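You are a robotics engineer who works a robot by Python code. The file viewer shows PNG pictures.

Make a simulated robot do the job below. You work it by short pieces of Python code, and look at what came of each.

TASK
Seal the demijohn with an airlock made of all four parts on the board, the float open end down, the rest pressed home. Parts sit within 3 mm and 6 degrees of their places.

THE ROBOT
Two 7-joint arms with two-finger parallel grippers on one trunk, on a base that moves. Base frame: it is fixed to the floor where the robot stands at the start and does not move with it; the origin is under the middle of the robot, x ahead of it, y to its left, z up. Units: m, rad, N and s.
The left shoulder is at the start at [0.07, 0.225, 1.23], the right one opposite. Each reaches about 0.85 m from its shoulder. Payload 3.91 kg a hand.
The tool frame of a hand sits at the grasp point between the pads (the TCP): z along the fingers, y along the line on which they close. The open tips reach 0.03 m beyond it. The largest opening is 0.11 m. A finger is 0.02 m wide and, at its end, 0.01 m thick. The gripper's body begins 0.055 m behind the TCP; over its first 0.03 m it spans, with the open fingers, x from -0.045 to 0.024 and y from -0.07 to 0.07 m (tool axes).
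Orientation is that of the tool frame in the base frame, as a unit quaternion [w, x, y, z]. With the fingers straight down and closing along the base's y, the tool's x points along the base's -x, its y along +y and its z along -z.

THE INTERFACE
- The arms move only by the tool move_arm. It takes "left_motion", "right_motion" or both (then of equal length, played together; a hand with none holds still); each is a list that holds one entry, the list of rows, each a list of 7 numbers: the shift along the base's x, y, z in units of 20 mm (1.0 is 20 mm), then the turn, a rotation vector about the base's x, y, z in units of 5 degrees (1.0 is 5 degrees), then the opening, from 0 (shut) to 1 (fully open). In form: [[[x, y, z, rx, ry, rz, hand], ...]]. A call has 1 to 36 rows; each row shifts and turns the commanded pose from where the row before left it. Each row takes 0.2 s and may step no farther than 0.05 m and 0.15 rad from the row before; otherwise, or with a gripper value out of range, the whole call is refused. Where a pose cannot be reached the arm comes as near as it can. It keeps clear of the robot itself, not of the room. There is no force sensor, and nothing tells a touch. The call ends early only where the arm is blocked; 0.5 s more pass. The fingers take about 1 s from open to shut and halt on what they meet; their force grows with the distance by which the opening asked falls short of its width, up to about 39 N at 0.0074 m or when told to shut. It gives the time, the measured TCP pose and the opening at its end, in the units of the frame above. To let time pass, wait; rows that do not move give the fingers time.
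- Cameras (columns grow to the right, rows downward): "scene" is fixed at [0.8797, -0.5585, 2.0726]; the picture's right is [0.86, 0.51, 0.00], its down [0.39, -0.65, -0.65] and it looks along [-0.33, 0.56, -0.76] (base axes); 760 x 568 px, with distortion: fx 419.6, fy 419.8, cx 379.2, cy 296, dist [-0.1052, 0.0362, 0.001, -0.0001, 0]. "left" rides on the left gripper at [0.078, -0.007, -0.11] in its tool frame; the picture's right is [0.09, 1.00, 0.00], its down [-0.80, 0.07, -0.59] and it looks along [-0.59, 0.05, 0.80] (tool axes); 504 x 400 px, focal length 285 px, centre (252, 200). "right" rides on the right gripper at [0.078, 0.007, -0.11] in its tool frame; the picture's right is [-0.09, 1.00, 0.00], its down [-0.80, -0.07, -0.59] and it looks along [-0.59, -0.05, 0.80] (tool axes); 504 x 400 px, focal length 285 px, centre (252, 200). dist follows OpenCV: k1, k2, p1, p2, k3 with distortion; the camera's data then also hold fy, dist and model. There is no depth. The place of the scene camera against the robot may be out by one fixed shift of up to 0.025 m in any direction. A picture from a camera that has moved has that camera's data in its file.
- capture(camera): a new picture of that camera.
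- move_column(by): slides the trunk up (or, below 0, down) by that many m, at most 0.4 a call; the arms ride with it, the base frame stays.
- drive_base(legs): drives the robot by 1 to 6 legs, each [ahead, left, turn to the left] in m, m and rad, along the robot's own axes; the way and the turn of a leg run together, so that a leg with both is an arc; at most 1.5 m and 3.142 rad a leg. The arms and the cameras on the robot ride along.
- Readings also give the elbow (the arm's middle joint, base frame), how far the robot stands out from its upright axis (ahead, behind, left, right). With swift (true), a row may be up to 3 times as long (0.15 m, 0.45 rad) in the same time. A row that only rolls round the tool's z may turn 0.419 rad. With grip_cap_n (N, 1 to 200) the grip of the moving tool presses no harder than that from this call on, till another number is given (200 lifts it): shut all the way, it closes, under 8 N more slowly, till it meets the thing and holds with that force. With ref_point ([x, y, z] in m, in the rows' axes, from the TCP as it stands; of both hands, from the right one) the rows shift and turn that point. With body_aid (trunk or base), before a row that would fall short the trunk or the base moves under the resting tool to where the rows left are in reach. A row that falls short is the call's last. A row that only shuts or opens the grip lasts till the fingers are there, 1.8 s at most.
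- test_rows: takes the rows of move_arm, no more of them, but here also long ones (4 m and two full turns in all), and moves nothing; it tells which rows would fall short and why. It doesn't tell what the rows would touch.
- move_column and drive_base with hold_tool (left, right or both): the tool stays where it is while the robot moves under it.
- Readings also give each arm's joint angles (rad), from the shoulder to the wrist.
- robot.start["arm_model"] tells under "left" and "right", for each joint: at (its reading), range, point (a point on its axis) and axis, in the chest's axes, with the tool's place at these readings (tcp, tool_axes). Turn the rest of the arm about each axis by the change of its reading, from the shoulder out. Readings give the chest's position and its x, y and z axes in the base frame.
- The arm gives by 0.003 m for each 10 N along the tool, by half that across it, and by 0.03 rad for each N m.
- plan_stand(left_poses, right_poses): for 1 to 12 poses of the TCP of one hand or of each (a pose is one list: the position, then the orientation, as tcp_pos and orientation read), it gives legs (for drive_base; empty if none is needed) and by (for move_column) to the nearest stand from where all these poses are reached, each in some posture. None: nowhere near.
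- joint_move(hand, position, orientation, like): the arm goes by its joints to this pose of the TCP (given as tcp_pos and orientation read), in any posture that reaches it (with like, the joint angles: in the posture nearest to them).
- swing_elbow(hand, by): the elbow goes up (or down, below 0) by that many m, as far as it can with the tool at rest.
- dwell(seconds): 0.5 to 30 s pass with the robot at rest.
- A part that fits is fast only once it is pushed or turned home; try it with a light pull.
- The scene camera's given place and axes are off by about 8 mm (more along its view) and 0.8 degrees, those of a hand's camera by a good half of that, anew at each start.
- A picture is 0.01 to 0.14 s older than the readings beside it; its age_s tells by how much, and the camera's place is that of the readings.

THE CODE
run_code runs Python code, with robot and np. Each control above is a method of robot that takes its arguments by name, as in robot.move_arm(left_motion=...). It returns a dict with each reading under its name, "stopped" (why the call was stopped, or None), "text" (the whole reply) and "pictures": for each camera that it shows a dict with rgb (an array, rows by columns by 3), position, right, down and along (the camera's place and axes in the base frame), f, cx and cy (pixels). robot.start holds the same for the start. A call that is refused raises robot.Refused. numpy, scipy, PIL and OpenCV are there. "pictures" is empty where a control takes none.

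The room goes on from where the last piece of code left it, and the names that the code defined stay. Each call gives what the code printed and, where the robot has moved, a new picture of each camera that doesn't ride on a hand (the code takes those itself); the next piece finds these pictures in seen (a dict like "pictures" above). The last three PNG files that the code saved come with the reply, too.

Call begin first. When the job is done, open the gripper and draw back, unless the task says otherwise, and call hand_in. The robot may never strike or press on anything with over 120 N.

Request:
begin()

```text
The code runs in /workdir/runs/start0.
t: 0.0
left_tcp_pos: [0.4961, 0.1865, 1.1941]
left_orientation: [0.0, 0.001, 1.0, 0.0]
left_gripper_width: 0.11
left_joint angles: [2.519, 0.471, -2.225, 1.585, -1.463, 0.805, 2.447]
left_elbow: [0.2387, 0.3428, 1.447]
right_tcp_pos: [0.466, -0.2121, 1.1684]
right_orientation: [0.0, 0.0, 1.0, 0.001]
right_gripper_width: 0.1102
right_joint angles: [-0.538, 2.552, 0.831, 1.796, -1.353, 0.77, 2.545]
right_elbow: [0.2128, -0.3767, 1.4462]
trunk travel left (down, up): [-0.725, 0.215]
robot x, y, heading: [-0.0015, -0.0018, 0.006]
stands out: [0.549, 0.265, 0.427, 0.459]
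chest position: [0.0047, 0.0001, 1.2297]
chest axes: [[1.0, 0.0, -0.004], [0.0, 1.0, 0.0002], [0.004, -0.0002, 1.0]]
at 0 s; pictures: scene
```

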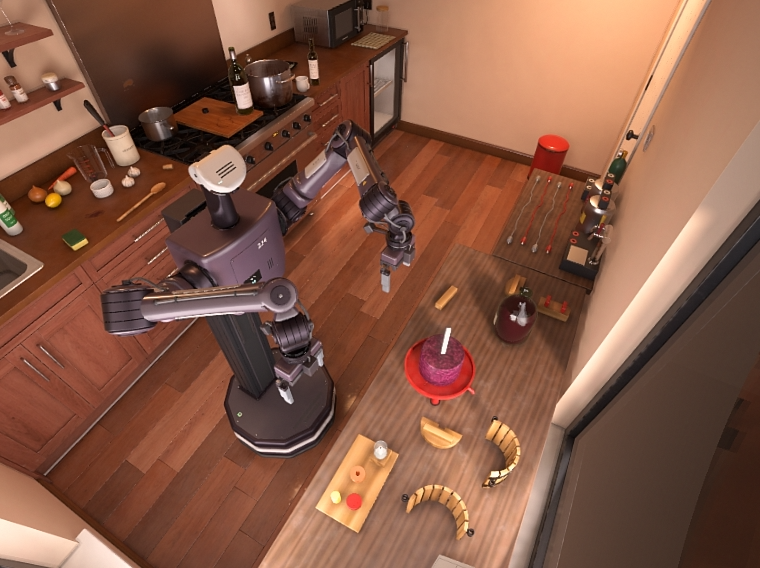

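```python
from PIL import Image
import cv2, json
print(robot.start.keys())
print(robot.start['arm_model'])
sc=robot.start['pictures']['scene']
print({k:v for k,v in sc.items() if k!='rgb'})
im=Image.fromarray(sc['rgb'])
im.crop((290,260,620,560)).resize((1320,1200),Image.LANCZOS).save('a.png')
L=robot.capture(camera='left'); R=robot.capture(camera='right')
print(L['text'])
pl=L['pictures']['left']; pr=R['pictures']['right']
print({k:v for k,v in pl.items() if k!='rgb'})
Image.fromarray(np.hstack([pl['rgb'],pr['rgb']])).save('b.png')
```

```text
dict_keys(['stopped', 'text', 't', 'left_tcp_pos', 'left_orientation', 'left_gripper_width', 'left_joint angles', 'left_elbow', 'right_tcp_pos', 'right_orientation', 'right_gripper_width', 'right_joint angles', 'right_elbow', 'trunk travel left (down, up)', 'robot x, y, heading', 'stands out', 'chest position', 'chest axes', 'pictures', 'arm_model'])
{'left': {'at': [2.51799, 0.47106, -2.22477, 1.58493, -1.46206, 0.80477, 2.4466], 'range': [[-1.15192, 2.96706], [-0.40143, 2.56563], [-2.56563, 2.56563], [0.03491, 2.51327], [-1.46608, 1.46608], [-2.00713, 2.00713], [-3.00197, 3.00197]], 'point': [[0.0651, 0.1552, 0.0004], [0.0651, 0.2252, 0.0004], [0.1117, 0.2661, 0.0657], [0.2344, 0.3473, 0.2168], [0.4436, 0.1527, 0.2113], [0.4855, 0.1873, 0.1596], [0.4859, 0.1873, 0.1046]], 'axis': [[0.0, -1.0, 0.0002], [-0.8141, 0.0001, 0.5808], [-0.5175, -0.454, -0.7253], [0.4858, 0.5419, -0.6858], [-0.5274, -0.4439, -0.7244], [-0.6402, 0.7682, -0.0047], [-0.0071, 0.0001, 1.0]], 'slides': [False, False, False, False, False, False, False], 'tcp': [0.4869, 0.1873, -0.0304], 'tool_axes': [[-1.0, 0.0002, -0.0071], [0.0002, 1.0, -0.0001], [0.0071, -0.0001, -1.0]]}, 'right': {'at': [-0.53826, 2.55185, 0.8306, 1.79612, -1.3528, 0.76899, 2.54382], 'range':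 [[-1.15192, 2.96706], [-0.40143, 2.56563], [-2.56563, 2.56563], [0.03491, 2.51327], [-1.46608, 1.46608], [-2.00713, 2.00713], [-3.00197, 3.00197]], 'point': [[0.0651, -0.1548, 0.0005], [0.0651, -0.2248, 0.0005], [0.1032, -0.2748, 0.0649], [0.2078, -0.3794, 0.2153], [0.412, -0.1816, 0.1865], [0.4555, -0.2109, 0.1329], [0.4559, -0.2109, 0.0779]], 'axis': [[0.0, -1.0, 0.0002], [-0.8606, 0.0001, 0.5093], [0.4232, -0.5561, 0.7153], [-0.4444, 0.5606, 0.6987], [0.589, -0.4049, 0.6994], [0.5629, 0.8265, 0.0045], [0.0072, 0.0005, -1.0]], 'slides': [False, False, False, False, False, False, False], 'tcp': [0.4569, -0.2108, -0.0571], 'tool_axes': [[-1.0, 0.0002, -0.0072], [0.0002, 1.0, 0.0006], [0.0072, 0.0005, -1.0]]}}
{'position': array([ 0.8797, -0.5585,  2.0726]), 'right': array([0.8596, 0.5109, 0.    ]), 'down': array([ 0.3891, -0.6547, -0.6481]), 'along': array([-0.3311,  0.5571, -0.7616]), 'f': 419.6, 'cx': 379.2, 'cy': 296.0, 'fy': 419.8, 'dist': array([-1.052e-01,  3.620e-02,  1.000e-03, -1.000e-04,  0.000e+00]), 'model': 'radial', 'age_s': 0.09}
taken
{'position': array([0.4183, 0.1808, 1.3054]), 'right': array([-0.0874,  0.9961,  0.0011]), 'down': array([0.802 , 0.0698, 0.5932]), 'along': array([ 0.5909,  0.0527, -0.805 ]), 'f': 285.3, 'cx': 252.0, 'cy': 200.0, 'age_s': 0.029}
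at 0 s; pictures: a.png, b.png
```

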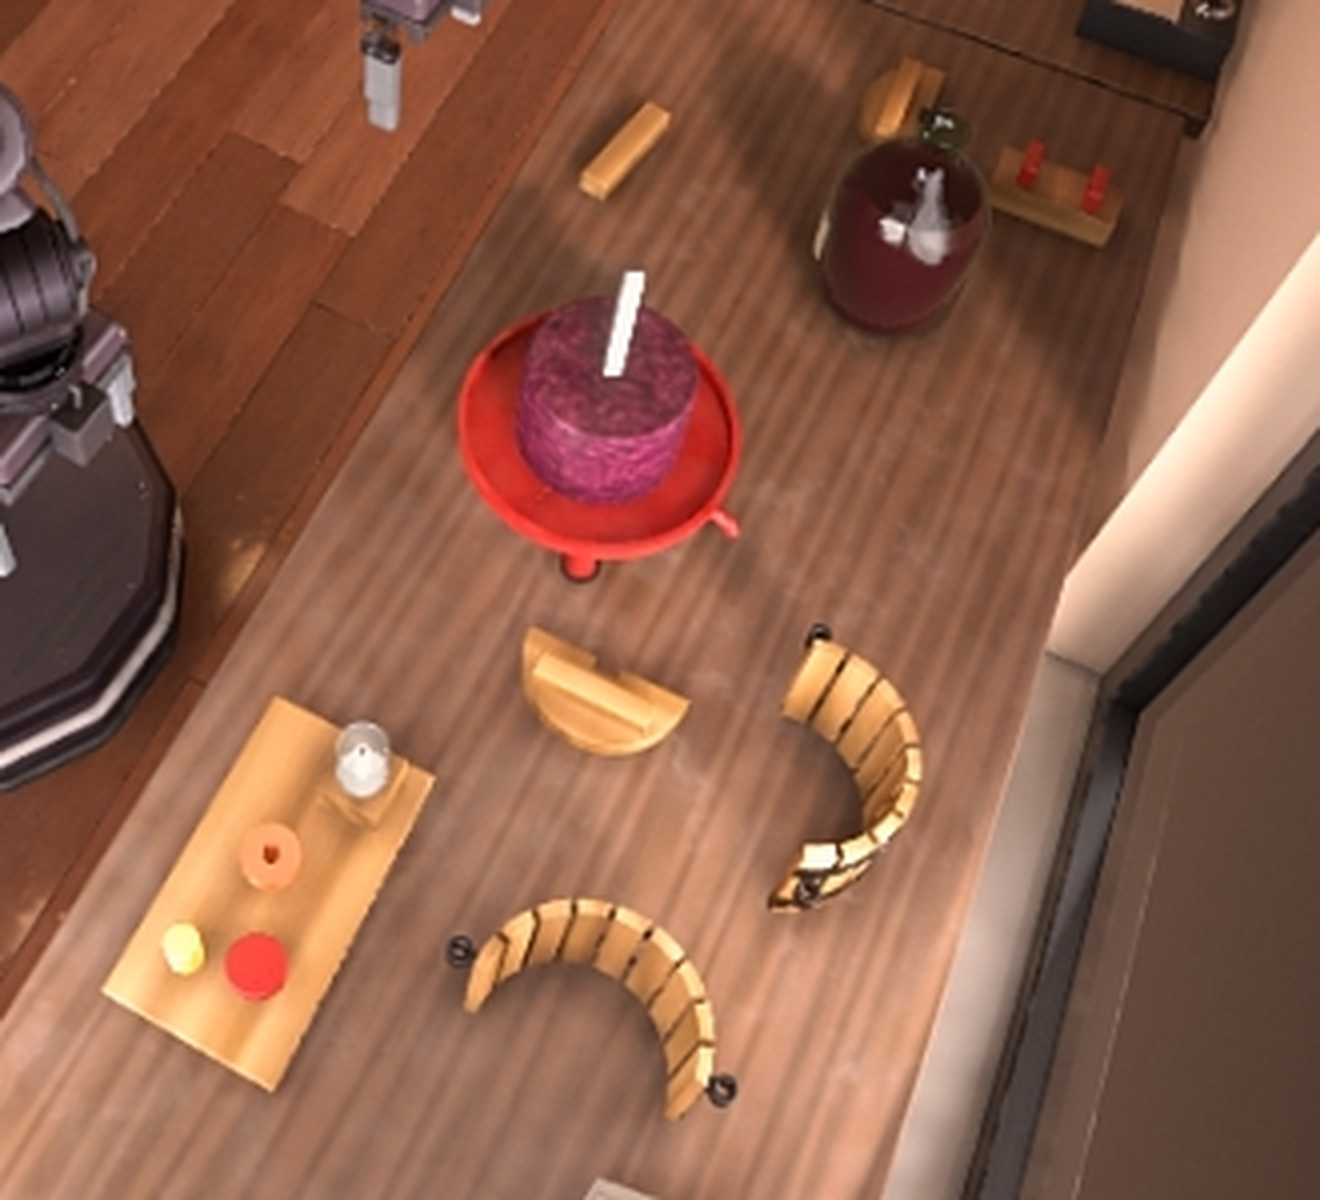

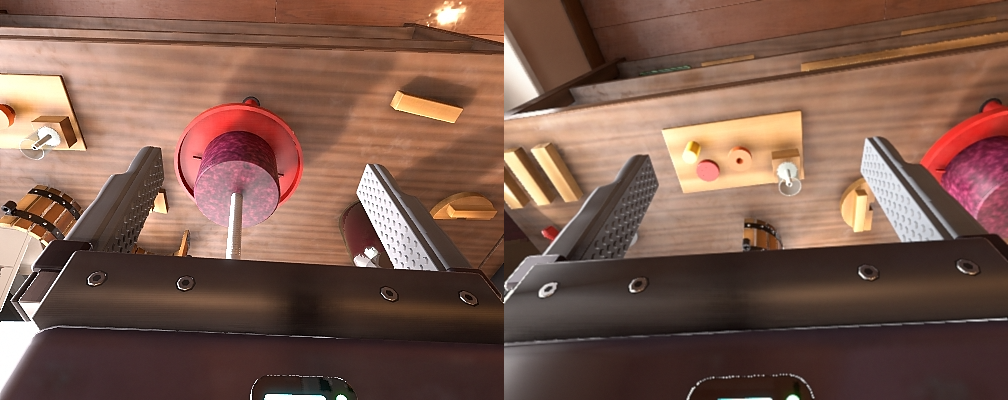

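```python
from scipy.spatial.transform import Rotation as Rot
def ray(p,u,v):
    if 'dist' in p:
        K=np.array([[p['f'],0,p['cx']],[0,p.get('fy',p['f']),p['cy']],[0,0,1]])
        x,y=cv2.undistortPoints(np.array([[[u,v]]],float),K,np.array(p['dist']))[0,0]
    else:
        x=(u-p['cx'])/p['f']; y=(v-p['cy'])/p['f']
    d=x*np.array(p['right'])+y*np.array(p['down'])+np.array(p['along'])
    return np.array(p['position']),d/np.linalg.norm(d)
def proj(p,X):
    X=np.atleast_2d(X)-np.array(p['position'])
    c=np.stack([X@p['right'],X@p['down'],X@p['along']],1)
    if 'dist' in p:
        K=np.array([[p['f'],0,p['cx']],[0,p.get('fy',p['f']),p['cy']],[0,0,1]])
        return cv2.projectPoints(c,np.zeros(3),np.zeros(3),K,np.array(p['dist']))[0][:,0]
    return np.stack([p['cx']+p['f']*c[:,0]/c[:,2],p['cy']+p['f']*c[:,1]/c[:,2]],1)
def tri(obs):
    A=np.zeros((3,3));b=np.zeros(3);rs=[]
    for p,u,v in obs:
        o,d=ray(p,u,v);M=np.eye(3)-np.outer(d,d);A+=M;b+=M@o;rs.append((o,M))
    X=np.linalg.solve(A,b)
    return X,[round(float(np.linalg.norm(M@(X-o))),4) for o,M in rs]
def onz(p,u,v,z):
    o,d=ray(p,u,v);return o+d*(z-o[2])/d[2]
np.set_printoptions(precision=4,suppress=True,linewidth=150)
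def s2(u,v): return (290+u/4,260+v/4)
print('cap',tri([(sc,*s2(257,962)),(pr,204,170)]))
print('bung',tri([(sc,*s2(270,853)),(pr,236,158)]))
print('float',tri([(sc,*s2(182,945)),(pr,187,156)]))
print('body',tri([(sc,*s2(362,745)),(pr,286,187),(pl,33,150)]))
print('corner',tri([(sc,*s2(278,697)),(pr,298,111),(pl,61,75)]))
print('corner',tri([(sc,*s2(105,990)),(pr,158,130)]))
print('block',tri([(sc,*s2(626,145)),(pl,428,104)]))
for n,(u,v) in dict(djbase=(890,290),press=(590,500),edge1=(0,1020),edge2=(620,0),wall=(900,1150)).items():
    print(n,onz(sc,*s2(u,v),0.77))
Image.fromarray(pr['rgb']).crop((140,80,330,230)).resize((1140,900),Image.LANCZOS).save('a.png')
```

```text
cap (array([ 0.6586, -0.3227,  0.8014]), [0.002, 0.002])
bung (array([ 0.6286, -0.2564,  0.8196]), [0.0023, 0.0023])
float (array([ 0.6126, -0.3432,  0.8258]), [0.0041, 0.0041])
body (array([ 0.6605, -0.1686,  0.8741]), [0.0071, 0.0031, 0.0064])
corner (array([ 0.5637, -0.1392,  0.7817]), [0.0053, 0.0032, 0.003])
corner (array([ 0.5748, -0.393 ,  0.7903]), [0.0028, 0.0028])
block (array([0.5558, 0.5122, 0.7924]), [0.0022, 0.0022])
djbase [0.8466 0.4978 0.77  ]
press [0.6945 0.1492 0.77  ]
edge1 [ 0.5155 -0.4492  0.77  ]
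edge2 [0.4565 0.7221 0.77  ]
wall [ 1.1062 -0.2008  0.77  ]
at 0 s; pictures: a.png
```

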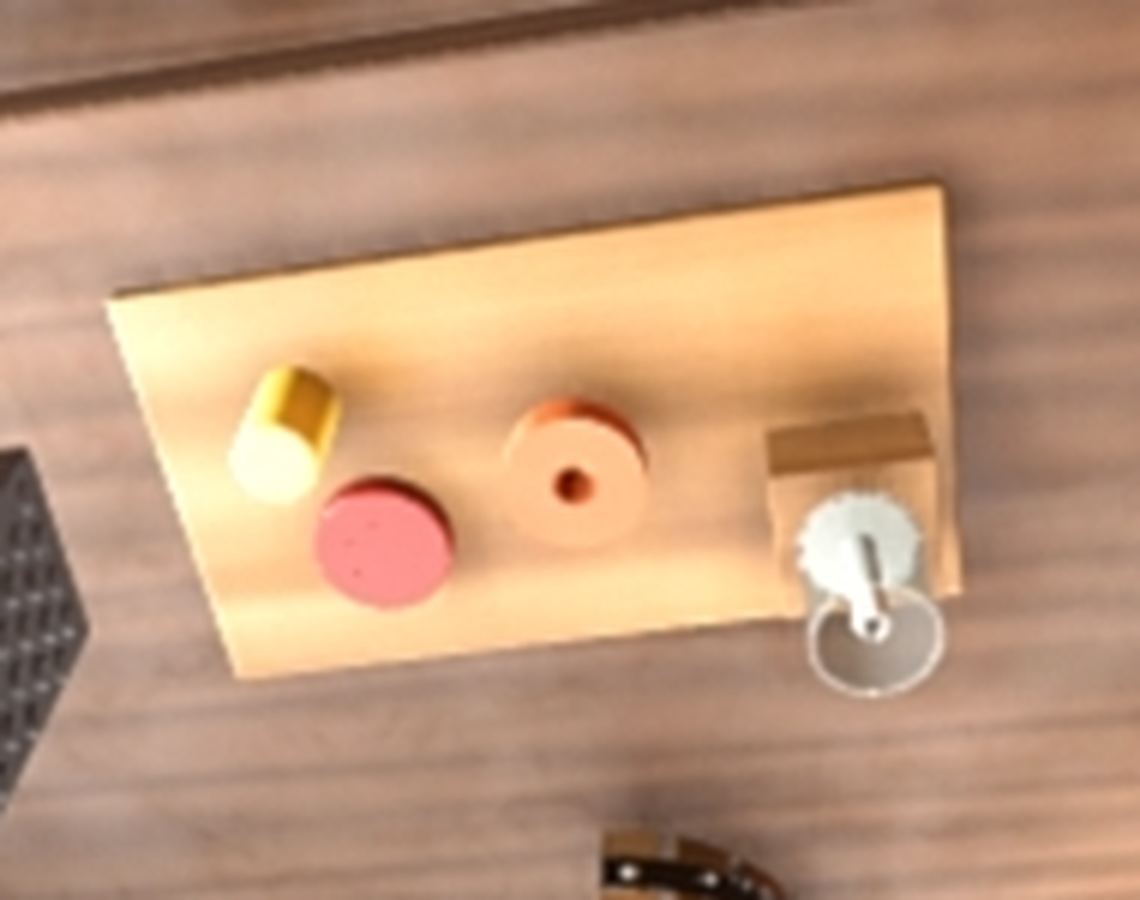

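```python
ST={'last':R}
def q2R(q): return Rot.from_quat([q[1],q[2],q[3],q[0]])
def R2q(r):
    q=r.as_quat(); return [float(q[3]),float(q[0]),float(q[1]),float(q[2])]
DOWN=q2R([0,0,1,0])
def ori(yaw=0,tilt=0,roll=0):
    # tilt>0: fingers lean forward (+x) ; yaw about z
    return Rot.from_euler('z',yaw,degrees=True)*Rot.from_euler('y',-tilt,degrees=True)*Rot.from_euler('x',roll,degrees=True)*DOWN
def upd(r):
    if 'left_tcp_pos' in r: ST['last']=r
    return r
def pose(h):
    r=ST['last']; return np.array(r[h+'_tcp_pos']),q2R(r[h+'_orientation'])
G={'left':1.0,'right':1.0}
def mkrows(dp,drv,g,step=0.03,astep=0.12):
    n=int(max(1,np.ceil(np.linalg.norm(dp)/step),np.ceil(np.linalg.norm(drv)/astep)))
    return [[*(np.array(dp)/n/0.02).tolist(),*(np.degrees(np.array(drv)/n)/5).tolist(),float(g)] for i in range(n)]
def rep(h):
    p,r=pose(h); e=(r*DOWN.inv()).as_euler('ZYX',degrees=True)
    print(h,'tcp',p,'yaw,tilt,roll',np.round([e[0],-e[1],e[2]],2),'w',ST['last'][h+'_gripper_width'],'stopped',ST['last']['stopped'])
def run(h,rows,**kw):
    for i in range(0,len(rows),36):
        r=upd(robot.move_arm(**{h+'_motion':[rows[i:i+36]]},**kw))
        if r['stopped']: print('STOP',r['stopped']); break
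    return r
def rel(h,dp=(0,0,0),drv=(0,0,0),g=None,step=0.03,quiet=False,**kw):
    if g is not None: G[h]=g
    r=run(h,mkrows(np.array(dp,float),np.array(drv,float),G[h],step),**kw)
    if not quiet: rep(h)
    return r
def go(h,p=None,r=None,g=None,step=0.03,quiet=False,**kw):
    p0,r0=pose(h)
    dp=np.zeros(3) if p is None else np.array(p)-p0
    drv=np.zeros(3) if r is None else (r*r0.inv()).as_rotvec()
    return rel(h,dp,drv,g,step,quiet,**kw)
def test(h,p,r=None):
    p0,r0=pose(h)
    drv=np.zeros(3) if r is None else (r*r0.inv()).as_rotvec()
    print(robot.test_rows(**{h+'_motion':[mkrows(np.array(p)-p0,drv,G[h],0.045,0.14)]})['text'])
PICS=[]
def cap(h):
    r=robot.capture(camera=h); p=r['pictures'][h]
    upd(r)
    if h!='scene':
        p['tcp'],p['R']=pose(h); p['h']=h
    p['id']=len(PICS); PICS.append(p); return p
def show(p,name='a.png',box=None,s=2,rot=False):
    im=Image.fromarray(p['rgb'])
    if box: im=im.crop(box)
    im=im.resize((int(im.width*s),int(im.height*s)),Image.BICUBIC)
    if rot: im=im.rotate(180)
    im.save(name)
print(R.keys())
ST['last']=robot.start
r=go('right',[0.62,-0.265,0.98],ori())
print(r['text'])
p=cap('right'); show(p)
```

```text
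dict_keys(['stopped', 'text', 'taken', 'pictures'])
right tcp [ 0.5737 -0.2494  1.0331] yaw,tilt,roll [ 0.   -0.11  0.11] w 0.1102 stopped None
t: 2.6
left_tcp_pos: [0.496, 0.1865, 1.1941]
left_orientation: [-0.001, 0.001, 1.0, 0.0]
left_gripper_width: 0.11
left_joint angles: [2.519, 0.471, -2.224, 1.587, -1.463, 0.805, 2.447]
left_elbow: [0.2387, 0.3428, 1.447]
right_tcp_pos: [0.5737, -0.2494, 1.0331]
right_orientation: [-0.001, 0.0, 1.0, 0.001]
right_gripper_width: 0.1102
right_joint angles: [-1.147, 2.552, 1.079, 1.33, -1.414, 0.396, 2.255]
right_elbow: [0.3101, -0.3789, 1.328]
right hand out of reach, approached as far as the arm can: row 7 (row 7: joint 1, 2 at its end (1 is at the shoulder); short by 0.016 m and 0.0 rad)
right joints allow a turn about the tool's z of: [0.698, -5.236]
trunk travel left (down, up): [-0.725, 0.215]
robot x, y, heading: [-0.0015, -0.0018, 0.006]
stands out: [0.627, 0.265, 0.427, 0.457]
chest position: [0.0052, -0.0, 1.2297]
chest axes: [[1.0, 0.0, -0.0044], [0.0, 1.0, 0.0003], [0.0044, -0.0003, 1.0]]
at 3 s; pictures: scene, a.png
```

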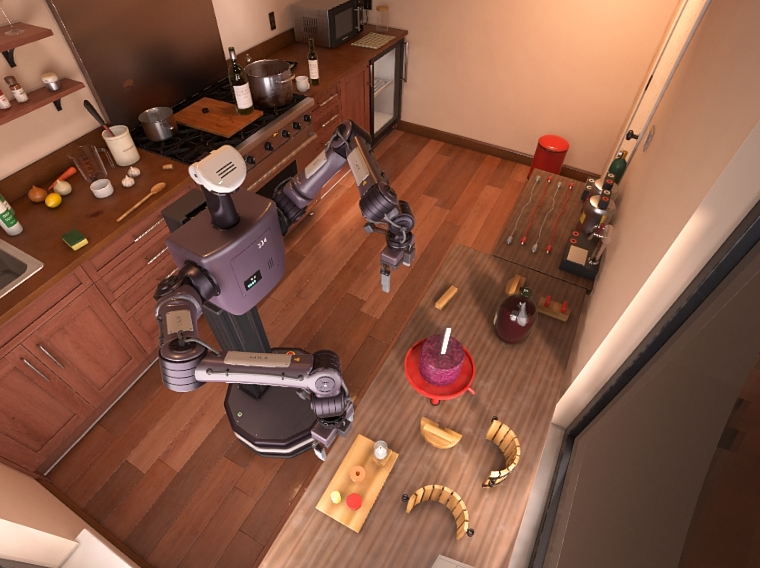

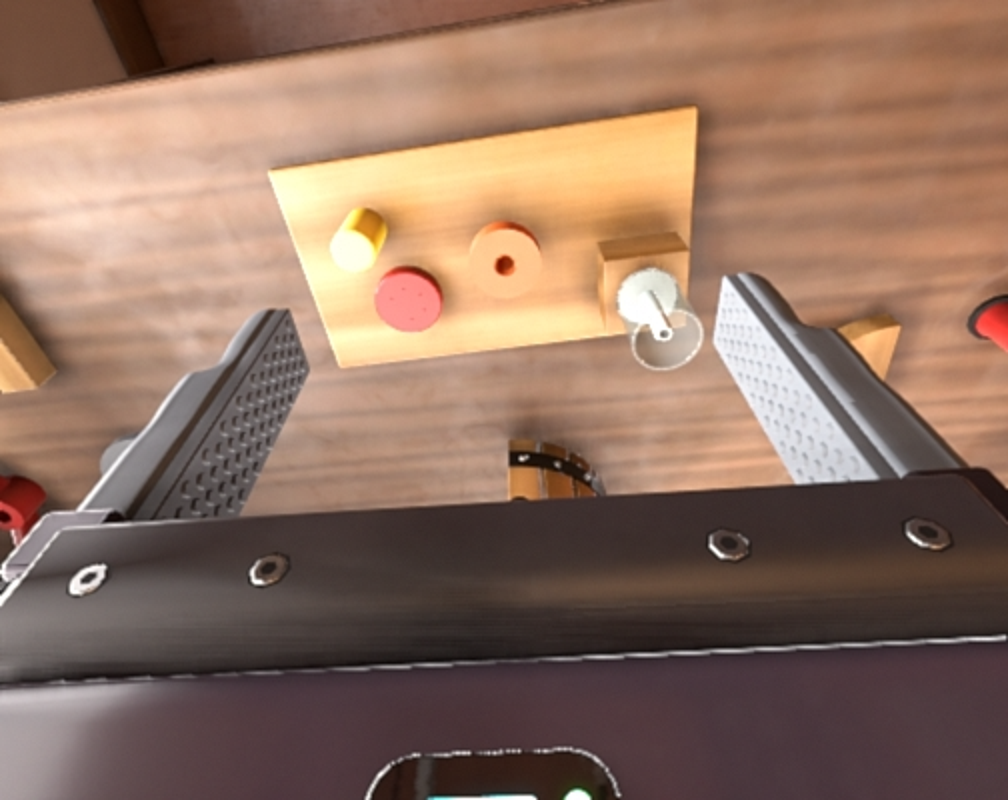

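```python
from scipy.optimize import least_squares
AM=robot.start['arm_model']
def fk(h,q,full=False):
    m=AM[h]; Rm=np.eye(3); t=np.zeros(3); pts=[]
    for i in range(7):
        a=np.array(m['axis'][i]);a=a/np.linalg.norm(a); c=np.array(m['point'][i])
        pts.append(Rm@c+t)
        Ri=Rot.from_rotvec(a*(q[i]-m['at'][i])).as_matrix()
        t=t+Rm@(c-Ri@c); Rm=Rm@Ri
    P=Rm@np.array(m['tcp'])+t; A=Rm@np.array(m['tool_axes']).T
    return (P,A,pts) if full else (P,A)
def chest():
    r=ST['last']; return np.array(r['chest position']),np.array(r['chest axes']).T
c,A=chest(); P,B=fk('right',ST['last']['right_joint angles']); print(c+A@P,pose('right')[0]); print(A@B)
def ik(h,p,r,c,yaw=0,n=12,seed=0,q0=None):
    Rz=Rot.from_euler('z',yaw).as_matrix()
    pl_=Rz.T@(np.array(p)-np.array(c)); Rl=Rz.T@r.as_matrix()
    rg=np.array(AM[h]['range']); mid=rg.mean(1); hw=(rg[:,1]-rg[:,0])/2
    def f(q):
        P,B=fk(h,q); return np.r_[(P-pl_)*100,Rot.from_matrix(B@Rl.T).as_rotvec()*30,0.3*((q-mid)/hw)**3]
    rs=np.random.RandomState(seed); out=[]
    for i in range(n):
        s=least_squares(f,mid+hw*rs.uniform(-.8,.8,7) if (q0 is None or i>0) else np.clip(q0,rg[:,0]+1e-3,rg[:,1]-1e-3),bounds=(rg[:,0],rg[:,1]),max_nfev=60)
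        e=np.linalg.norm(s.fun[:6])
        if e<0.1 and not any(np.abs(s.x-o[1]).max()<0.2 for o in out):
            out.append((float(np.min(hw-np.abs(s.x-mid))),s.x,fk(h,s.x,True)[2][3]))
    return sorted(out,key=lambda o:-o[0])
import time
for cz in (1.23,1.35,1.1):
  for bx in (0.0,0.12):
    print('cz',cz,'bx',bx)
    for o in ik('right',[0.64,-0.26,0.84],ori(),[bx,0,cz],n=6): print('  ',round(o[0],2),o[1].round(2),o[2].round(2))
```

```text
[ 0.5701 -0.2483  1.0361] [ 0.5737 -0.2494  1.0331]
[[-1.     -0.0013  0.0027]
 [-0.0013  1.      0.0015]
 [-0.0027  0.0016 -1.    ]]
cz 1.23 bx 0.0
cz 1.23 bx 0.12
cz 1.35 bx 0.0
cz 1.35 bx 0.12
cz 1.1 bx 0.0
cz 1.1 bx 0.12
at 3 s; pictures: none, as the robot has not moved
```

```python
def ik(h,p,r,c,yaw=0,n=8,seed=0,q0=None,verbose=False):
    Rz=Rot.from_euler('z',yaw).as_matrix()
    pl_=Rz.T@(np.array(p)-np.array(c)); Rl=Rz.T@r.as_matrix()
    rg=np.array(AM[h]['range']); mid=rg.mean(1); hw=(rg[:,1]-rg[:,0])/2
    def f(q):
        P,B=fk(h,q); return np.r_[(P-pl_)*30,Rot.from_matrix(B@Rl.T).as_rotvec()*10,0.1*((q-mid)/hw)**3]
    rs=np.random.RandomState(seed); out=[]
    for i in range(n):
        s=least_squares(f,mid+hw*rs.uniform(-.8,.8,7) if (q0 is None or i>0) else np.clip(q0,rg[:,0]+1e-3,rg[:,1]-1e-3),bounds=(rg[:,0],rg[:,1]),max_nfev=100)
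        e=np.linalg.norm(s.fun[:6])
        if verbose: print(e,s.x.round(2))
        if e<0.05 and not any(np.abs(s.x-o[1]).max()<0.3 for o in out):
            out.append((float(np.min(hw-np.abs(s.x-mid))),s.x,fk(h,s.x,True)[2][3]))
    return sorted(out,key=lambda o:-o[0])
t0=time.time()
ik('right',[0.64,-0.26,0.84],ori(),[0.12,0,1.23],verbose=True); print(time.time()-t0)
print(robot.plan_stand(right_poses=[[0.64,-0.26,0.82,0,0,1,0],[0.64,-0.26,1.0,0,0,1,0]])['text'])
print(robot.plan_stand(left_poses=[[0.84,0.52,1.05,0,0,1,0],[0.84,0.52,1.25,0,0,1,0]])['text'])
print(fk('right',np.zeros(7),True))
```

```text
7.07461689903341 [-1.15  2.57 -0.06  1.29  0.46  0.88 -3.  ]
4.562965153624924 [ 1.23  0.24 -2.57  0.03  1.47  2.01 -1.91]
20.19709255011642 [-1.15 -0.4  -2.56  2.51 -0.46  2.01  2.31]
3.4801055897594786 [ 1.98 -0.14  2.57  1.73  0.7   0.19  3.  ]
4.673858127841075 [ 1.99  0.25 -2.57  1.81 -0.78  0.09 -3.  ]
4.562965153629231 [ 1.23  0.24 -2.57  0.03  1.47  2.01 -1.91]
0.001242942123513369 [ 0.29  0.09 -0.05  1.55  0.34 -1.86 -0.31]
5.585673249450337 [-1.13  2.57  0.67  2.05 -0.91 -0.12 -3.  ]
0.7321205139160156
legs: [[0.075, 0.0, 0.0]]
by: -0.1
legs: [[0.225, 0.15, 0.0], [0.0, 0.0, -0.262]]
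by: 0.1
(array([ 0.0683, -0.2249, -0.8495]), array([[-1.    ,  0.0002,  0.0039],
       [ 0.0002,  1.    , -0.0002],
       [-0.0039, -0.0001, -1.    ]]), [array([ 0.0651, -0.1548,  0.0005]), array([ 0.0651, -0.2248,  0.0005]), array([ 0.0655, -0.2249, -0.0895]), array([ 0.0862, -0.2249, -0.2994]), array([ 0.0672, -0.2249, -0.5846]), array([ 0.0675, -0.2249, -0.6595]), array([ 0.0677, -0.2249, -0.7145])])
at 3 s; pictures: scene
```

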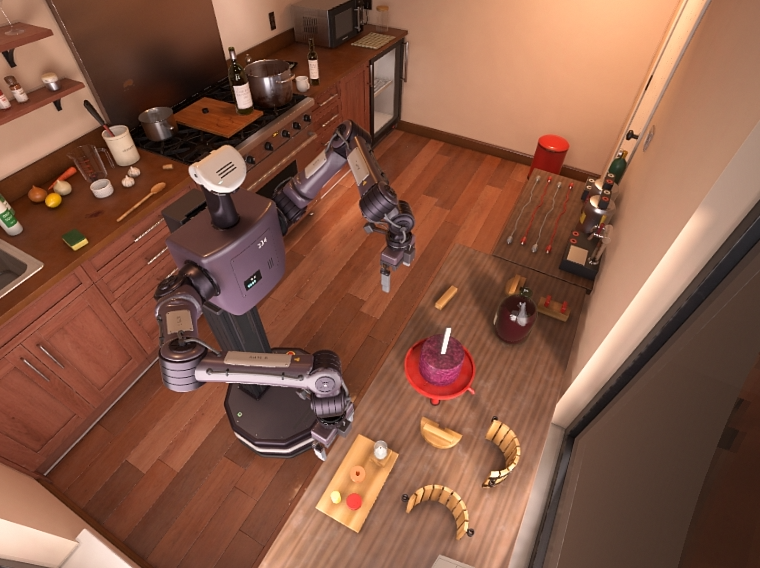

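```python
QN={'right':np.array([0.4,0.3,-0.2,1.3,0.3,-1.6,-0.3]),'left':np.array([0.4,0.3,-0.2,1.3,0.3,-1.6,-0.3])}
for cz in (1.15,1.23,1.33,1.42):
  for bx in (0.12,0.16):
    print('cz',cz,'bx',bx)
    for z in (0.81,1.0):
        for o in ik('right',[0.64,-0.26,z],ori(),[bx,0,cz],n=1,q0=QN['right']): print('  ',z,round(o[0],2),o[1].round(2),o[2].round(2))
print('demijohn')
for cz in (1.33,1.43):
  for yaw in (0,0.4,0.7):
    off=Rot.from_euler('z',yaw).apply([0.07,-0.225,0]); c=[0.15,0.53-off[1],cz]
    print(cz,yaw,c)
    for z in (1.05,1.25):
        for o in ik('right',[0.83,0.53,z],ori(),c,yaw=yaw,n=1,q0=QN['right']): print('  ',z,round(o[0],2),o[1].round(2),o[2].round(2))
for n,(u,v) in dict(c1=(45,475),c2=(222,320),c3=(370,145),fl=(400,130),w=(530,165),lf=(0,510),lf2=(80,530)).items(): print(n,onz(sc,u,v,0))
```

```text
cz 1.15 bx 0.12
   0.81 0.02 [ 0.34  0.1  -0.03  1.64  0.26 -1.99 -0.24] [ 0.18 -0.25 -0.27]
cz 1.15 bx 0.16
cz 1.23 bx 0.12
   0.81 0.22 [ 0.28  0.07 -0.05  1.48  0.41 -1.78 -0.37] [ 0.17 -0.25 -0.28]
cz 1.23 bx 0.16
   0.81 0.19 [ 0.15  0.09 -0.06  1.65  0.41 -1.82 -0.36] [ 0.13 -0.25 -0.29]
cz 1.33 bx 0.12
   0.81 0.54 [ 0.34  0.14  0.08  1.12 -0.83 -1.43  0.7 ] [ 0.18 -0.27 -0.27]
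   1.0 0.0 [ 0.34  0.04  0.05  1.66  0.05 -2.01 -0.11] [ 0.19 -0.24 -0.27]
cz 1.33 bx 0.16
   0.81 0.48 [ 0.18  0.08  0.16  1.32 -0.77 -1.5   0.6 ] [ 0.14 -0.25 -0.29]
cz 1.42 bx 0.12
   0.81 0.65 [ 0.5   0.25 -0.3   0.68 -0.7  -1.01  0.77] [ 0.22 -0.29 -0.25]
   1.0 0.22 [ 0.28  0.07 -0.05  1.48  0.41 -1.78 -0.37] [ 0.17 -0.25 -0.28]
cz 1.42 bx 0.16
   0.81 0.68 [ 0.33  0.3  -0.26  0.92 -0.79 -1.05  0.88] [ 0.18 -0.31 -0.27]
   1.0 0.19 [ 0.15  0.09 -0.06  1.65  0.41 -1.82 -0.36] [ 0.13 -0.25 -0.29]
demijohn
1.33 0 [0.15, np.float64(0.755), 1.33]
   1.05 0.22 [ 1.01 -0.01 -0.12  0.75  0.49 -1.79 -0.4 ] [ 0.33 -0.22 -0.14]
   1.25 0.0 [ 1.64 -0.07 -0.38  0.14  1.08 -2.01 -1.  ] [ 0.36 -0.2   0.04]
1.33 0.4 [0.15, np.float64(0.7099794396890436), 1.33]
   1.05 0.0 [ 0.61  0.24  0.32  1.36  0.   -2.01  0.  ] [ 0.25 -0.3  -0.23]
1.33 0.7 [0.15, np.float64(0.6569942540323715), 1.33]
1.43 0 [0.15, np.float64(0.755), 1.43]
   1.05 0.45 [ 1.01  0.06 -0.01  0.48 -0.47 -1.48  0.42] [ 0.33 -0.24 -0.14]
   1.25 0.02 [ 1.11  0.01 -0.08  0.87  0.19 -1.99 -0.16] [ 0.34 -0.23 -0.11]
1.43 0.4 [0.15, np.float64(0.7099794396890436), 1.43]
   1.05 0.23 [ 0.52  0.22  0.28  1.21  0.22 -1.78 -0.17] [ 0.23 -0.3  -0.24]
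1.43 0.7 [0.15, np.float64(0.6569942540323715), 1.43]
   1.05 0.16 [ 0.3   0.26  0.62  1.45  0.11 -1.85 -0.07] [ 0.17 -0.31 -0.27]
c1 [-0.8592 -0.9045  0.    ]
c2 [-0.7683  0.2844  0.    ]
c3 [-1.0633  2.5391  0.    ]
fl [-0.9594  2.9447  0.    ]
w [0.3595 3.0109 0.    ]
lf [-0.8936 -1.1162  0.    ]
lf2 [-0.4843 -0.9603  0.    ]
at 3 s; pictures: none, as the robot has not moved
```

```python
X,e=tri([(sc,*s2(612,372)),(pl,236,195)]); print('press top of cake',X,e)
for z in (1.05,1.1,1.15): print(z,onz(sc,*s2(633,273),z), 'neck',onz(sc,*s2(945,125),z))
r=upd(robot.move_column(by=0.17)); rep('right'); rep('left')
sol=ik('right',[0.50,-0.27,1.08],ori(),ST['last']['chest position'],n=1,q0=QN['right']); print(sol)
sol2=ik('right',[0.50,-0.27,1.03],ori(),ST['last']['chest position'],n=1,q0=QN['right']); print(sol2)
```

```text
press top of cake [0.6836 0.1771 0.9309] [0.0023, 0.0023]
1.05 [0.6791 0.1862 1.05  ] neck [0.8384 0.4532 1.05  ]
1.1 [0.6889 0.1498 1.1   ] neck [0.8404 0.4037 1.1   ]
1.15 [0.6987 0.1134 1.15  ] neck [0.8425 0.3543 1.15  ]
right tcp [ 0.5751 -0.248   1.2033] yaw,tilt,roll [ 0.   -0.11  0.11] w 0.1102 stopped None
left tcp [0.4971 0.1863 1.3651] yaw,tilt,roll [-0.11 -0.11 -0.  ] w 0.11 stopped None
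[]
[(0.06560165467071966, array([ 0.2255,  0.1053, -0.0167,  1.6979,  0.2969, -1.9415, -0.2856]), array([ 0.1523, -0.2561, -0.2855]))]
at 5 s; pictures: scene
```

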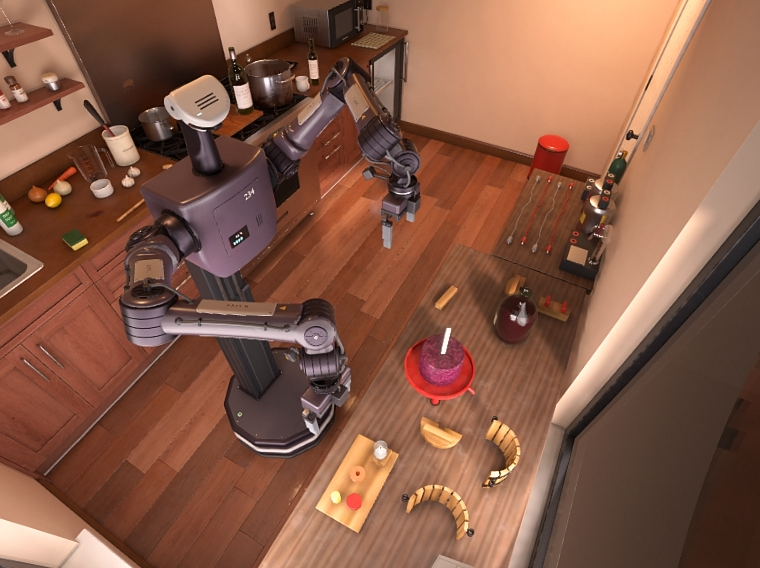

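```python
r=upd(robot.joint_move(hand='right',position=[0.52,-0.27,1.03],orientation=[0,0,1,0],like=[0.3,0.12,-0.03,1.6,0.3,-1.9,-0.28])); print(r['text'])
r=upd(robot.drive_base(legs=[[0.12,0,0]])); print(r['text'])
p=cap('right'); show(p); p=cap('left'); show(p,'b.png')
```

```text
Traceback (most recent call last):
  File "code8", line 2, in <module>
    r=upd(robot.joint_move(hand='right',position=[0.52,-0.27,1.03],orientation=[0,0,1,0],like=[0.3,0.12,-0.03,1.6,0.3,-1.9,-0.28])); print(r['text'])
          ~~~~~~~~~~~~~~~~^^^^^^^^^^^^^^^^^^^^^^^^^^^^^^^^^^^^^^^^^^^^^^^^^^^^^^^^^^^^^^^^^^^^^^^^^^^^^^^^^^^^^^^^^^^^^^^^^^^^^^^^
Refused: it found no way there; nothing moved
at 5 s; pictures: scene
```

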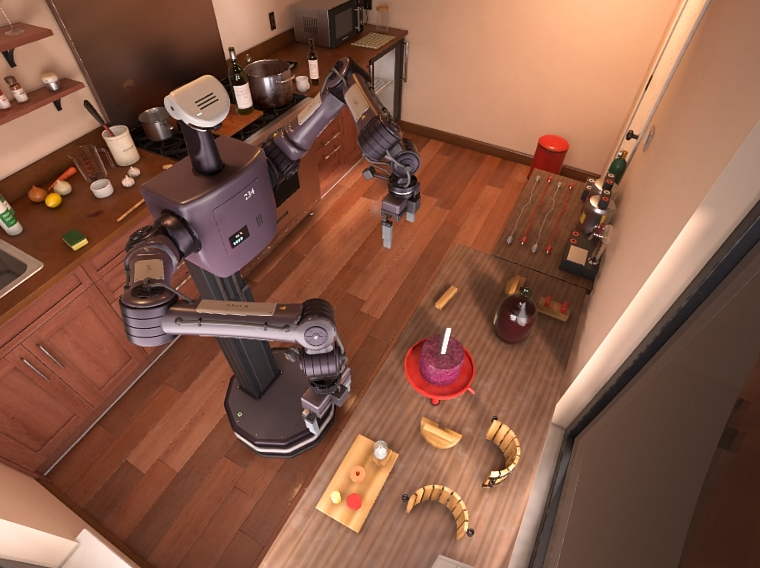

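```python
c,A=chest()
qa=np.array(ST['last']['right_joint angles']); qb=np.array([0.3,0.12,-0.03,1.6,0.3,-1.9,-0.28])
def pathinfo(h,qs,n=4):
    for a,b in zip(qs[:-1],qs[1:]):
        for t in np.linspace(0,1,n+1):
            q=a+(b-a)*t; P,B,pts=fk(h,q,True)
            print(q.round(2),'tcp',(c+A@P).round(2),'z',B[:,2].round(2),'elb',(c+A@pts[3]).round(2),'wr',(c+A@pts[5]).round(2))
        print()
pathinfo('right',[qa,qb],10)
```

```text
[-1.15  2.55  1.09  1.33 -1.42  0.39  2.26] tcp [ 0.57 -0.25  1.2 ] z [ 0.01  0.   -1.  ] elb [ 0.31 -0.38  1.49] wr [ 0.57 -0.25  1.39]
[-1.01  2.3   0.98  1.36 -1.25  0.16  2.  ] tcp [ 0.62 -0.38  1.24] z [ 0.32 -0.1  -0.94] elb [ 0.26 -0.44  1.5 ] wr [ 0.56 -0.36  1.42]
[-0.86  2.06  0.87  1.39 -1.08 -0.07  1.75] tcp [ 0.62 -0.51  1.28] z [ 0.53 -0.24 -0.81] elb [ 0.2  -0.48  1.49] wr [ 0.52 -0.46  1.43]
[-0.72  1.82  0.76  1.41 -0.91 -0.3   1.49] tcp [ 0.59 -0.62  1.29] z [ 0.63 -0.42 -0.65] elb [ 0.14 -0.51  1.45] wr [ 0.47 -0.54  1.42]
[-0.57  1.58  0.64  1.44 -0.73 -0.53  1.24] tcp [ 0.55 -0.7   1.27] z [ 0.61 -0.58 -0.53] elb [ 0.09 -0.53  1.4 ] wr [ 0.43 -0.59  1.37]
[-0.43  1.33  0.53  1.47 -0.56 -0.76  0.99] tcp [ 0.5  -0.74  1.22] z [ 0.51 -0.71 -0.49] elb [ 0.06 -0.52  1.34] wr [ 0.4  -0.61  1.32]
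[-0.28  1.09  0.42  1.49 -0.39 -0.99  0.73] tcp [ 0.46 -0.74  1.15] z [ 0.36 -0.77 -0.53] elb [ 0.05 -0.5   1.27] wr [ 0.39 -0.59  1.25]
[-0.14  0.85  0.31  1.52 -0.22 -1.21  0.48] tcp [ 0.45 -0.68  1.08] z [ 0.22 -0.73 -0.65] elb [ 0.06 -0.45  1.2 ] wr [ 0.41 -0.54  1.2 ]
[ 0.01  0.61  0.19  1.55 -0.04 -1.44  0.23] tcp [ 0.47 -0.58  1.02] z [ 0.11 -0.58 -0.81] elb [ 0.09 -0.4   1.15] wr [ 0.45 -0.47  1.17]
[ 0.15  0.36  0.08  1.57  0.13 -1.67 -0.03] tcp [ 0.5  -0.44  1.  ] z [ 0.05 -0.33 -0.94] elb [ 0.13 -0.33  1.12] wr [ 0.49 -0.38  1.18]
[ 0.3   0.12 -0.03  1.6   0.3  -1.9  -0.28] tcp [ 0.52 -0.28  1.03] z [ 0.02 -0.03 -1.  ] elb [ 0.18 -0.26  1.12] wr [ 0.52 -0.27  1.22]
at 5 s; pictures: none, as the robot has not moved
```

```python
def qmid(t):
    q=qa+(qb-qa)*t; s=np.sin(np.pi*t); q[3]+=0.5*s; q[4]+=-0.2*s; return q
qs=[qmid(t) for t in np.linspace(0,1,6)]
pathinfo('right',qs,2)
def jm(h,q):
    c,A=chest(); P,B=fk(h,q)
    r=upd(robot.joint_move(hand=h,position=(c+A@P).tolist(),orientation=R2q(Rot.from_matrix(A@B)),like=[float(x) for x in q]))
    print(np.round(r[h+'_joint angles'],2),r[h+'_tcp_pos'],r['stopped']); return r
```

```text
[-1.15  2.55  1.09  1.33 -1.42  0.39  2.26] tcp [ 0.57 -0.25  1.2 ] z [ 0.01  0.   -1.  ] elb [ 0.31 -0.38  1.49] wr [ 0.57 -0.25  1.39]
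[-1.01  2.3   0.98  1.51 -1.31  0.16  2.  ] tcp [ 0.58 -0.35  1.22] z [ 0.23 -0.1  -0.97] elb [ 0.26 -0.44  1.5 ] wr [ 0.53 -0.33  1.41]
[-0.86  2.06  0.87  1.68 -1.2  -0.07  1.75] tcp [ 0.57 -0.41  1.23] z [ 0.42 -0.18 -0.89] elb [ 0.2  -0.48  1.49] wr [ 0.49 -0.38  1.4 ]

[-0.86  2.06  0.87  1.68 -1.2  -0.07  1.75] tcp [ 0.57 -0.41  1.23] z [ 0.42 -0.18 -0.89] elb [ 0.2  -0.48  1.49] wr [ 0.49 -0.38  1.4 ]
[-0.72  1.82  0.76  1.8  -1.06 -0.3   1.49] tcp [ 0.56 -0.47  1.24] z [ 0.59 -0.24 -0.77] elb [ 0.14 -0.51  1.45] wr [ 0.45 -0.42  1.39]
[-0.57  1.58  0.64  1.91 -0.92 -0.53  1.24] tcp [ 0.55 -0.49  1.24] z [ 0.71 -0.3  -0.64] elb [ 0.09 -0.53  1.4 ] wr [ 0.41 -0.43  1.36]

[-0.57  1.58  0.64  1.91 -0.92 -0.53  1.24] tcp [ 0.55 -0.49  1.24] z [ 0.71 -0.3  -0.64] elb [ 0.09 -0.53  1.4 ] wr [ 0.41 -0.43  1.36]
[-0.43  1.33  0.53  1.94 -0.75 -0.76  0.99] tcp [ 0.54 -0.53  1.24] z [ 0.75 -0.42 -0.51] elb [ 0.06 -0.52  1.34] wr [ 0.4  -0.45  1.34]
[-0.28  1.09  0.42  1.97 -0.58 -0.99  0.73] tcp [ 0.53 -0.54  1.22] z [ 0.71 -0.54 -0.46] elb [ 0.05 -0.5   1.27] wr [ 0.4  -0.44  1.31]

[-0.28  1.09  0.42  1.97 -0.58 -0.99  0.73] tcp [ 0.53 -0.54  1.22] z [ 0.71 -0.54 -0.46] elb [ 0.05 -0.5   1.27] wr [ 0.4  -0.44  1.31]
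[-0.14  0.85  0.31  1.9  -0.37 -1.21  0.48] tcp [ 0.52 -0.55  1.18] z [ 0.56 -0.63 -0.54] elb [ 0.06 -0.45  1.2 ] wr [ 0.41 -0.43  1.28]
[ 0.01  0.61  0.19  1.84 -0.16 -1.44  0.23] tcp [ 0.51 -0.51  1.11] z [ 0.39 -0.57 -0.72] elb [ 0.09 -0.4   1.15] wr [ 0.44 -0.4   1.25]

[ 0.01  0.61  0.19  1.84 -0.16 -1.44  0.23] tcp [ 0.51 -0.51  1.11] z [ 0.39 -0.57 -0.72] elb [ 0.09 -0.4   1.15] wr [ 0.44 -0.4   1.25]
[ 0.15  0.36  0.08  1.72  0.07 -1.67 -0.03] tcp [ 0.52 -0.42  1.05] z [ 0.2  -0.35 -0.92] elb [ 0.13 -0.33  1.12] wr [ 0.48 -0.35  1.22]
[ 0.3   0.12 -0.03  1.6   0.3  -1.9  -0.28] tcp [ 0.52 -0.28  1.03] z [ 0.02 -0.03 -1.  ] elb [ 0.18 -0.26  1.12] wr [ 0.52 -0.27  1.22]
at 5 s; pictures: none, as the robot has not moved
```

```python
for q in qs[1:]:
    r=jm('right',q)
print(r['text'])
p=cap('right'); show(p)
```

```text
[-0.86  2.05  0.87  1.7  -1.21 -0.08  1.75] [0.5673, -0.4134, 1.233] None
[-0.66  1.56  0.74  1.93 -0.94 -0.53  1.24] [0.5481, -0.4902, 1.2425] None
[-0.28  1.04  0.45  1.98 -0.58 -0.99  0.68] [0.5293, -0.5401, 1.2276] None
[ 0.    0.6   0.23  1.85 -0.25 -1.44  0.29] [0.5118, -0.5121, 1.1153] None
Traceback (most recent call last):
  File "code11", line 3, in <module>
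    r=jm('right',q)
  File "code10", line 8, in jm
    r=upd(robot.joint_move(hand=h,position=(c+A@P).tolist(),orientation=R2q(Rot.from_matrix(A@B)),like=[float(x) for x in q]))
          ~~~~~~~~~~~~~~~~^^^^^^^^^^^^^^^^^^^^^^^^^^^^^^^^^^^^^^^^^^^^^^^^^^^^^^^^^^^^^^^^^^^^^^^^^^^^^^^^^^^^^^^^^^^^^^^^^^^
Refused: it found no way there; nothing moved
at 13 s; pictures: scene
```

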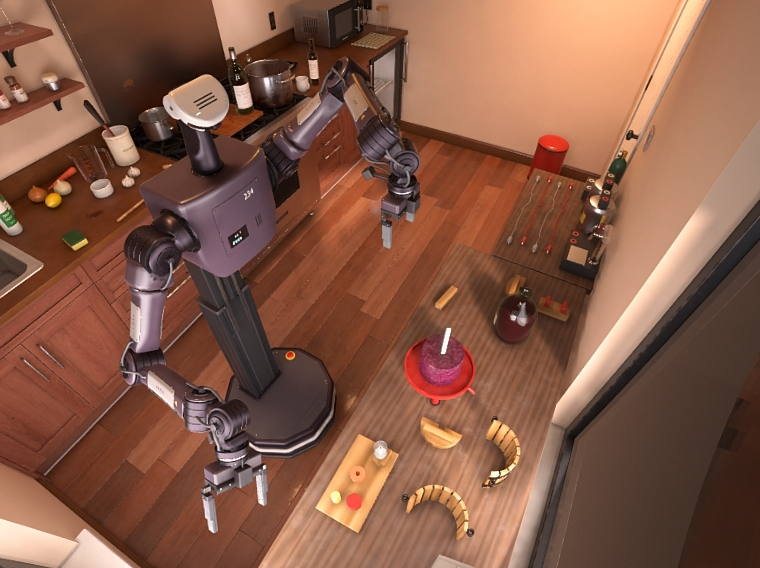

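```python
test('right',[0.52,-0.27,1.0],ori())
test('right',[0.52,-0.35,0.98],ori())
test('right',[0.52,-0.27,1.03],ori(tilt=15))
```

```text
every row is in reach
every row is in reach
every row is in reach
at 13 s; pictures: scene
```

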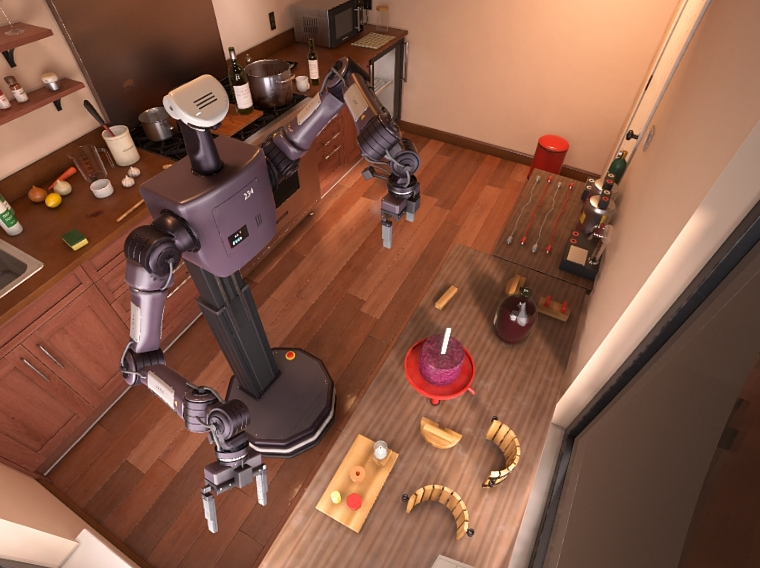

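```python
r=go('right',[0.50,-0.28,1.0],ori()); print(r['text'])
r=upd(robot.drive_base(legs=[[0.12,0,0]])); print(r['text'])
p=cap('right'); show(p); p=cap('left'); show(p,'b.png')
```

```text
right tcp [ 0.5013 -0.2807  0.9999] yaw,tilt,roll [0.   0.23 0.  ] w 0.1102 stopped None
t: 18.0
left_tcp_pos: [0.4978, 0.1873, 1.3653]
left_orientation: [-0.001, 0.001, 1.0, 0.0]
left_gripper_width: 0.11
left_joint angles: [2.52, 0.469, -2.224, 1.585, -1.466, 0.806, 2.445]
left_elbow: [0.2394, 0.3481, 1.616]
right_tcp_pos: [0.5013, -0.2807, 0.9999]
right_orientation: [0.002, 0.0, 1.0, 0.0]
right_gripper_width: 0.1102
right_joint angles: [1.283, 0.867, -1.587, 1.497, -1.316, -0.171, 2.18]
right_elbow: [0.2685, -0.4406, 1.3353]
right joints allow a turn about the tool's z of: [0.873, -5.411]
trunk travel left (down, up): [-0.895, 0.045]
robot x, y, heading: [-0.0015, -0.0018, 0.006]
stands out: [0.563, 0.265, 0.426, 0.509]
chest position: [0.0065, -0.0005, 1.399]
chest axes: [[1.0, 0.0, -0.0045], [0.0, 1.0, 0.0005], [0.0045, -0.0005, 1.0]]
t: 20.0
left_tcp_pos: [0.6175, 0.185, 1.3639]
left_orientation: [-0.001, 0.001, 1.0, 0.0]
left_gripper_width: 0.11
left_joint angles: [2.519, 0.469, -2.225, 1.581, -1.464, 0.808, 2.443]
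left_elbow: [0.3604, 0.3444, 1.6149]
right_tcp_pos: [0.6195, -0.2809, 0.9996]
right_orientation: [0.001, 0.0, 1.0, 0.0]
right_gripper_width: 0.1102
right_joint angles: [1.283, 0.866, -1.585, 1.496, -1.318, -0.171, 2.18]
right_elbow: [0.3887, -0.4404, 1.3401]
trunk travel left (down, up): [-0.894, 0.046]
robot x, y, heading: [0.1205, 0.0015, -0.003]
stands out: [0.565, 0.265, 0.425, 0.509]
chest position: [0.1268, -0.0001, 1.398]
chest axes: [[1.0, -0.0017, -0.0058], [0.0017, 1.0, 0.0006], [0.0058, -0.0006, 1.0]]
at 20 s; pictures: scene, a.png, b.png
```

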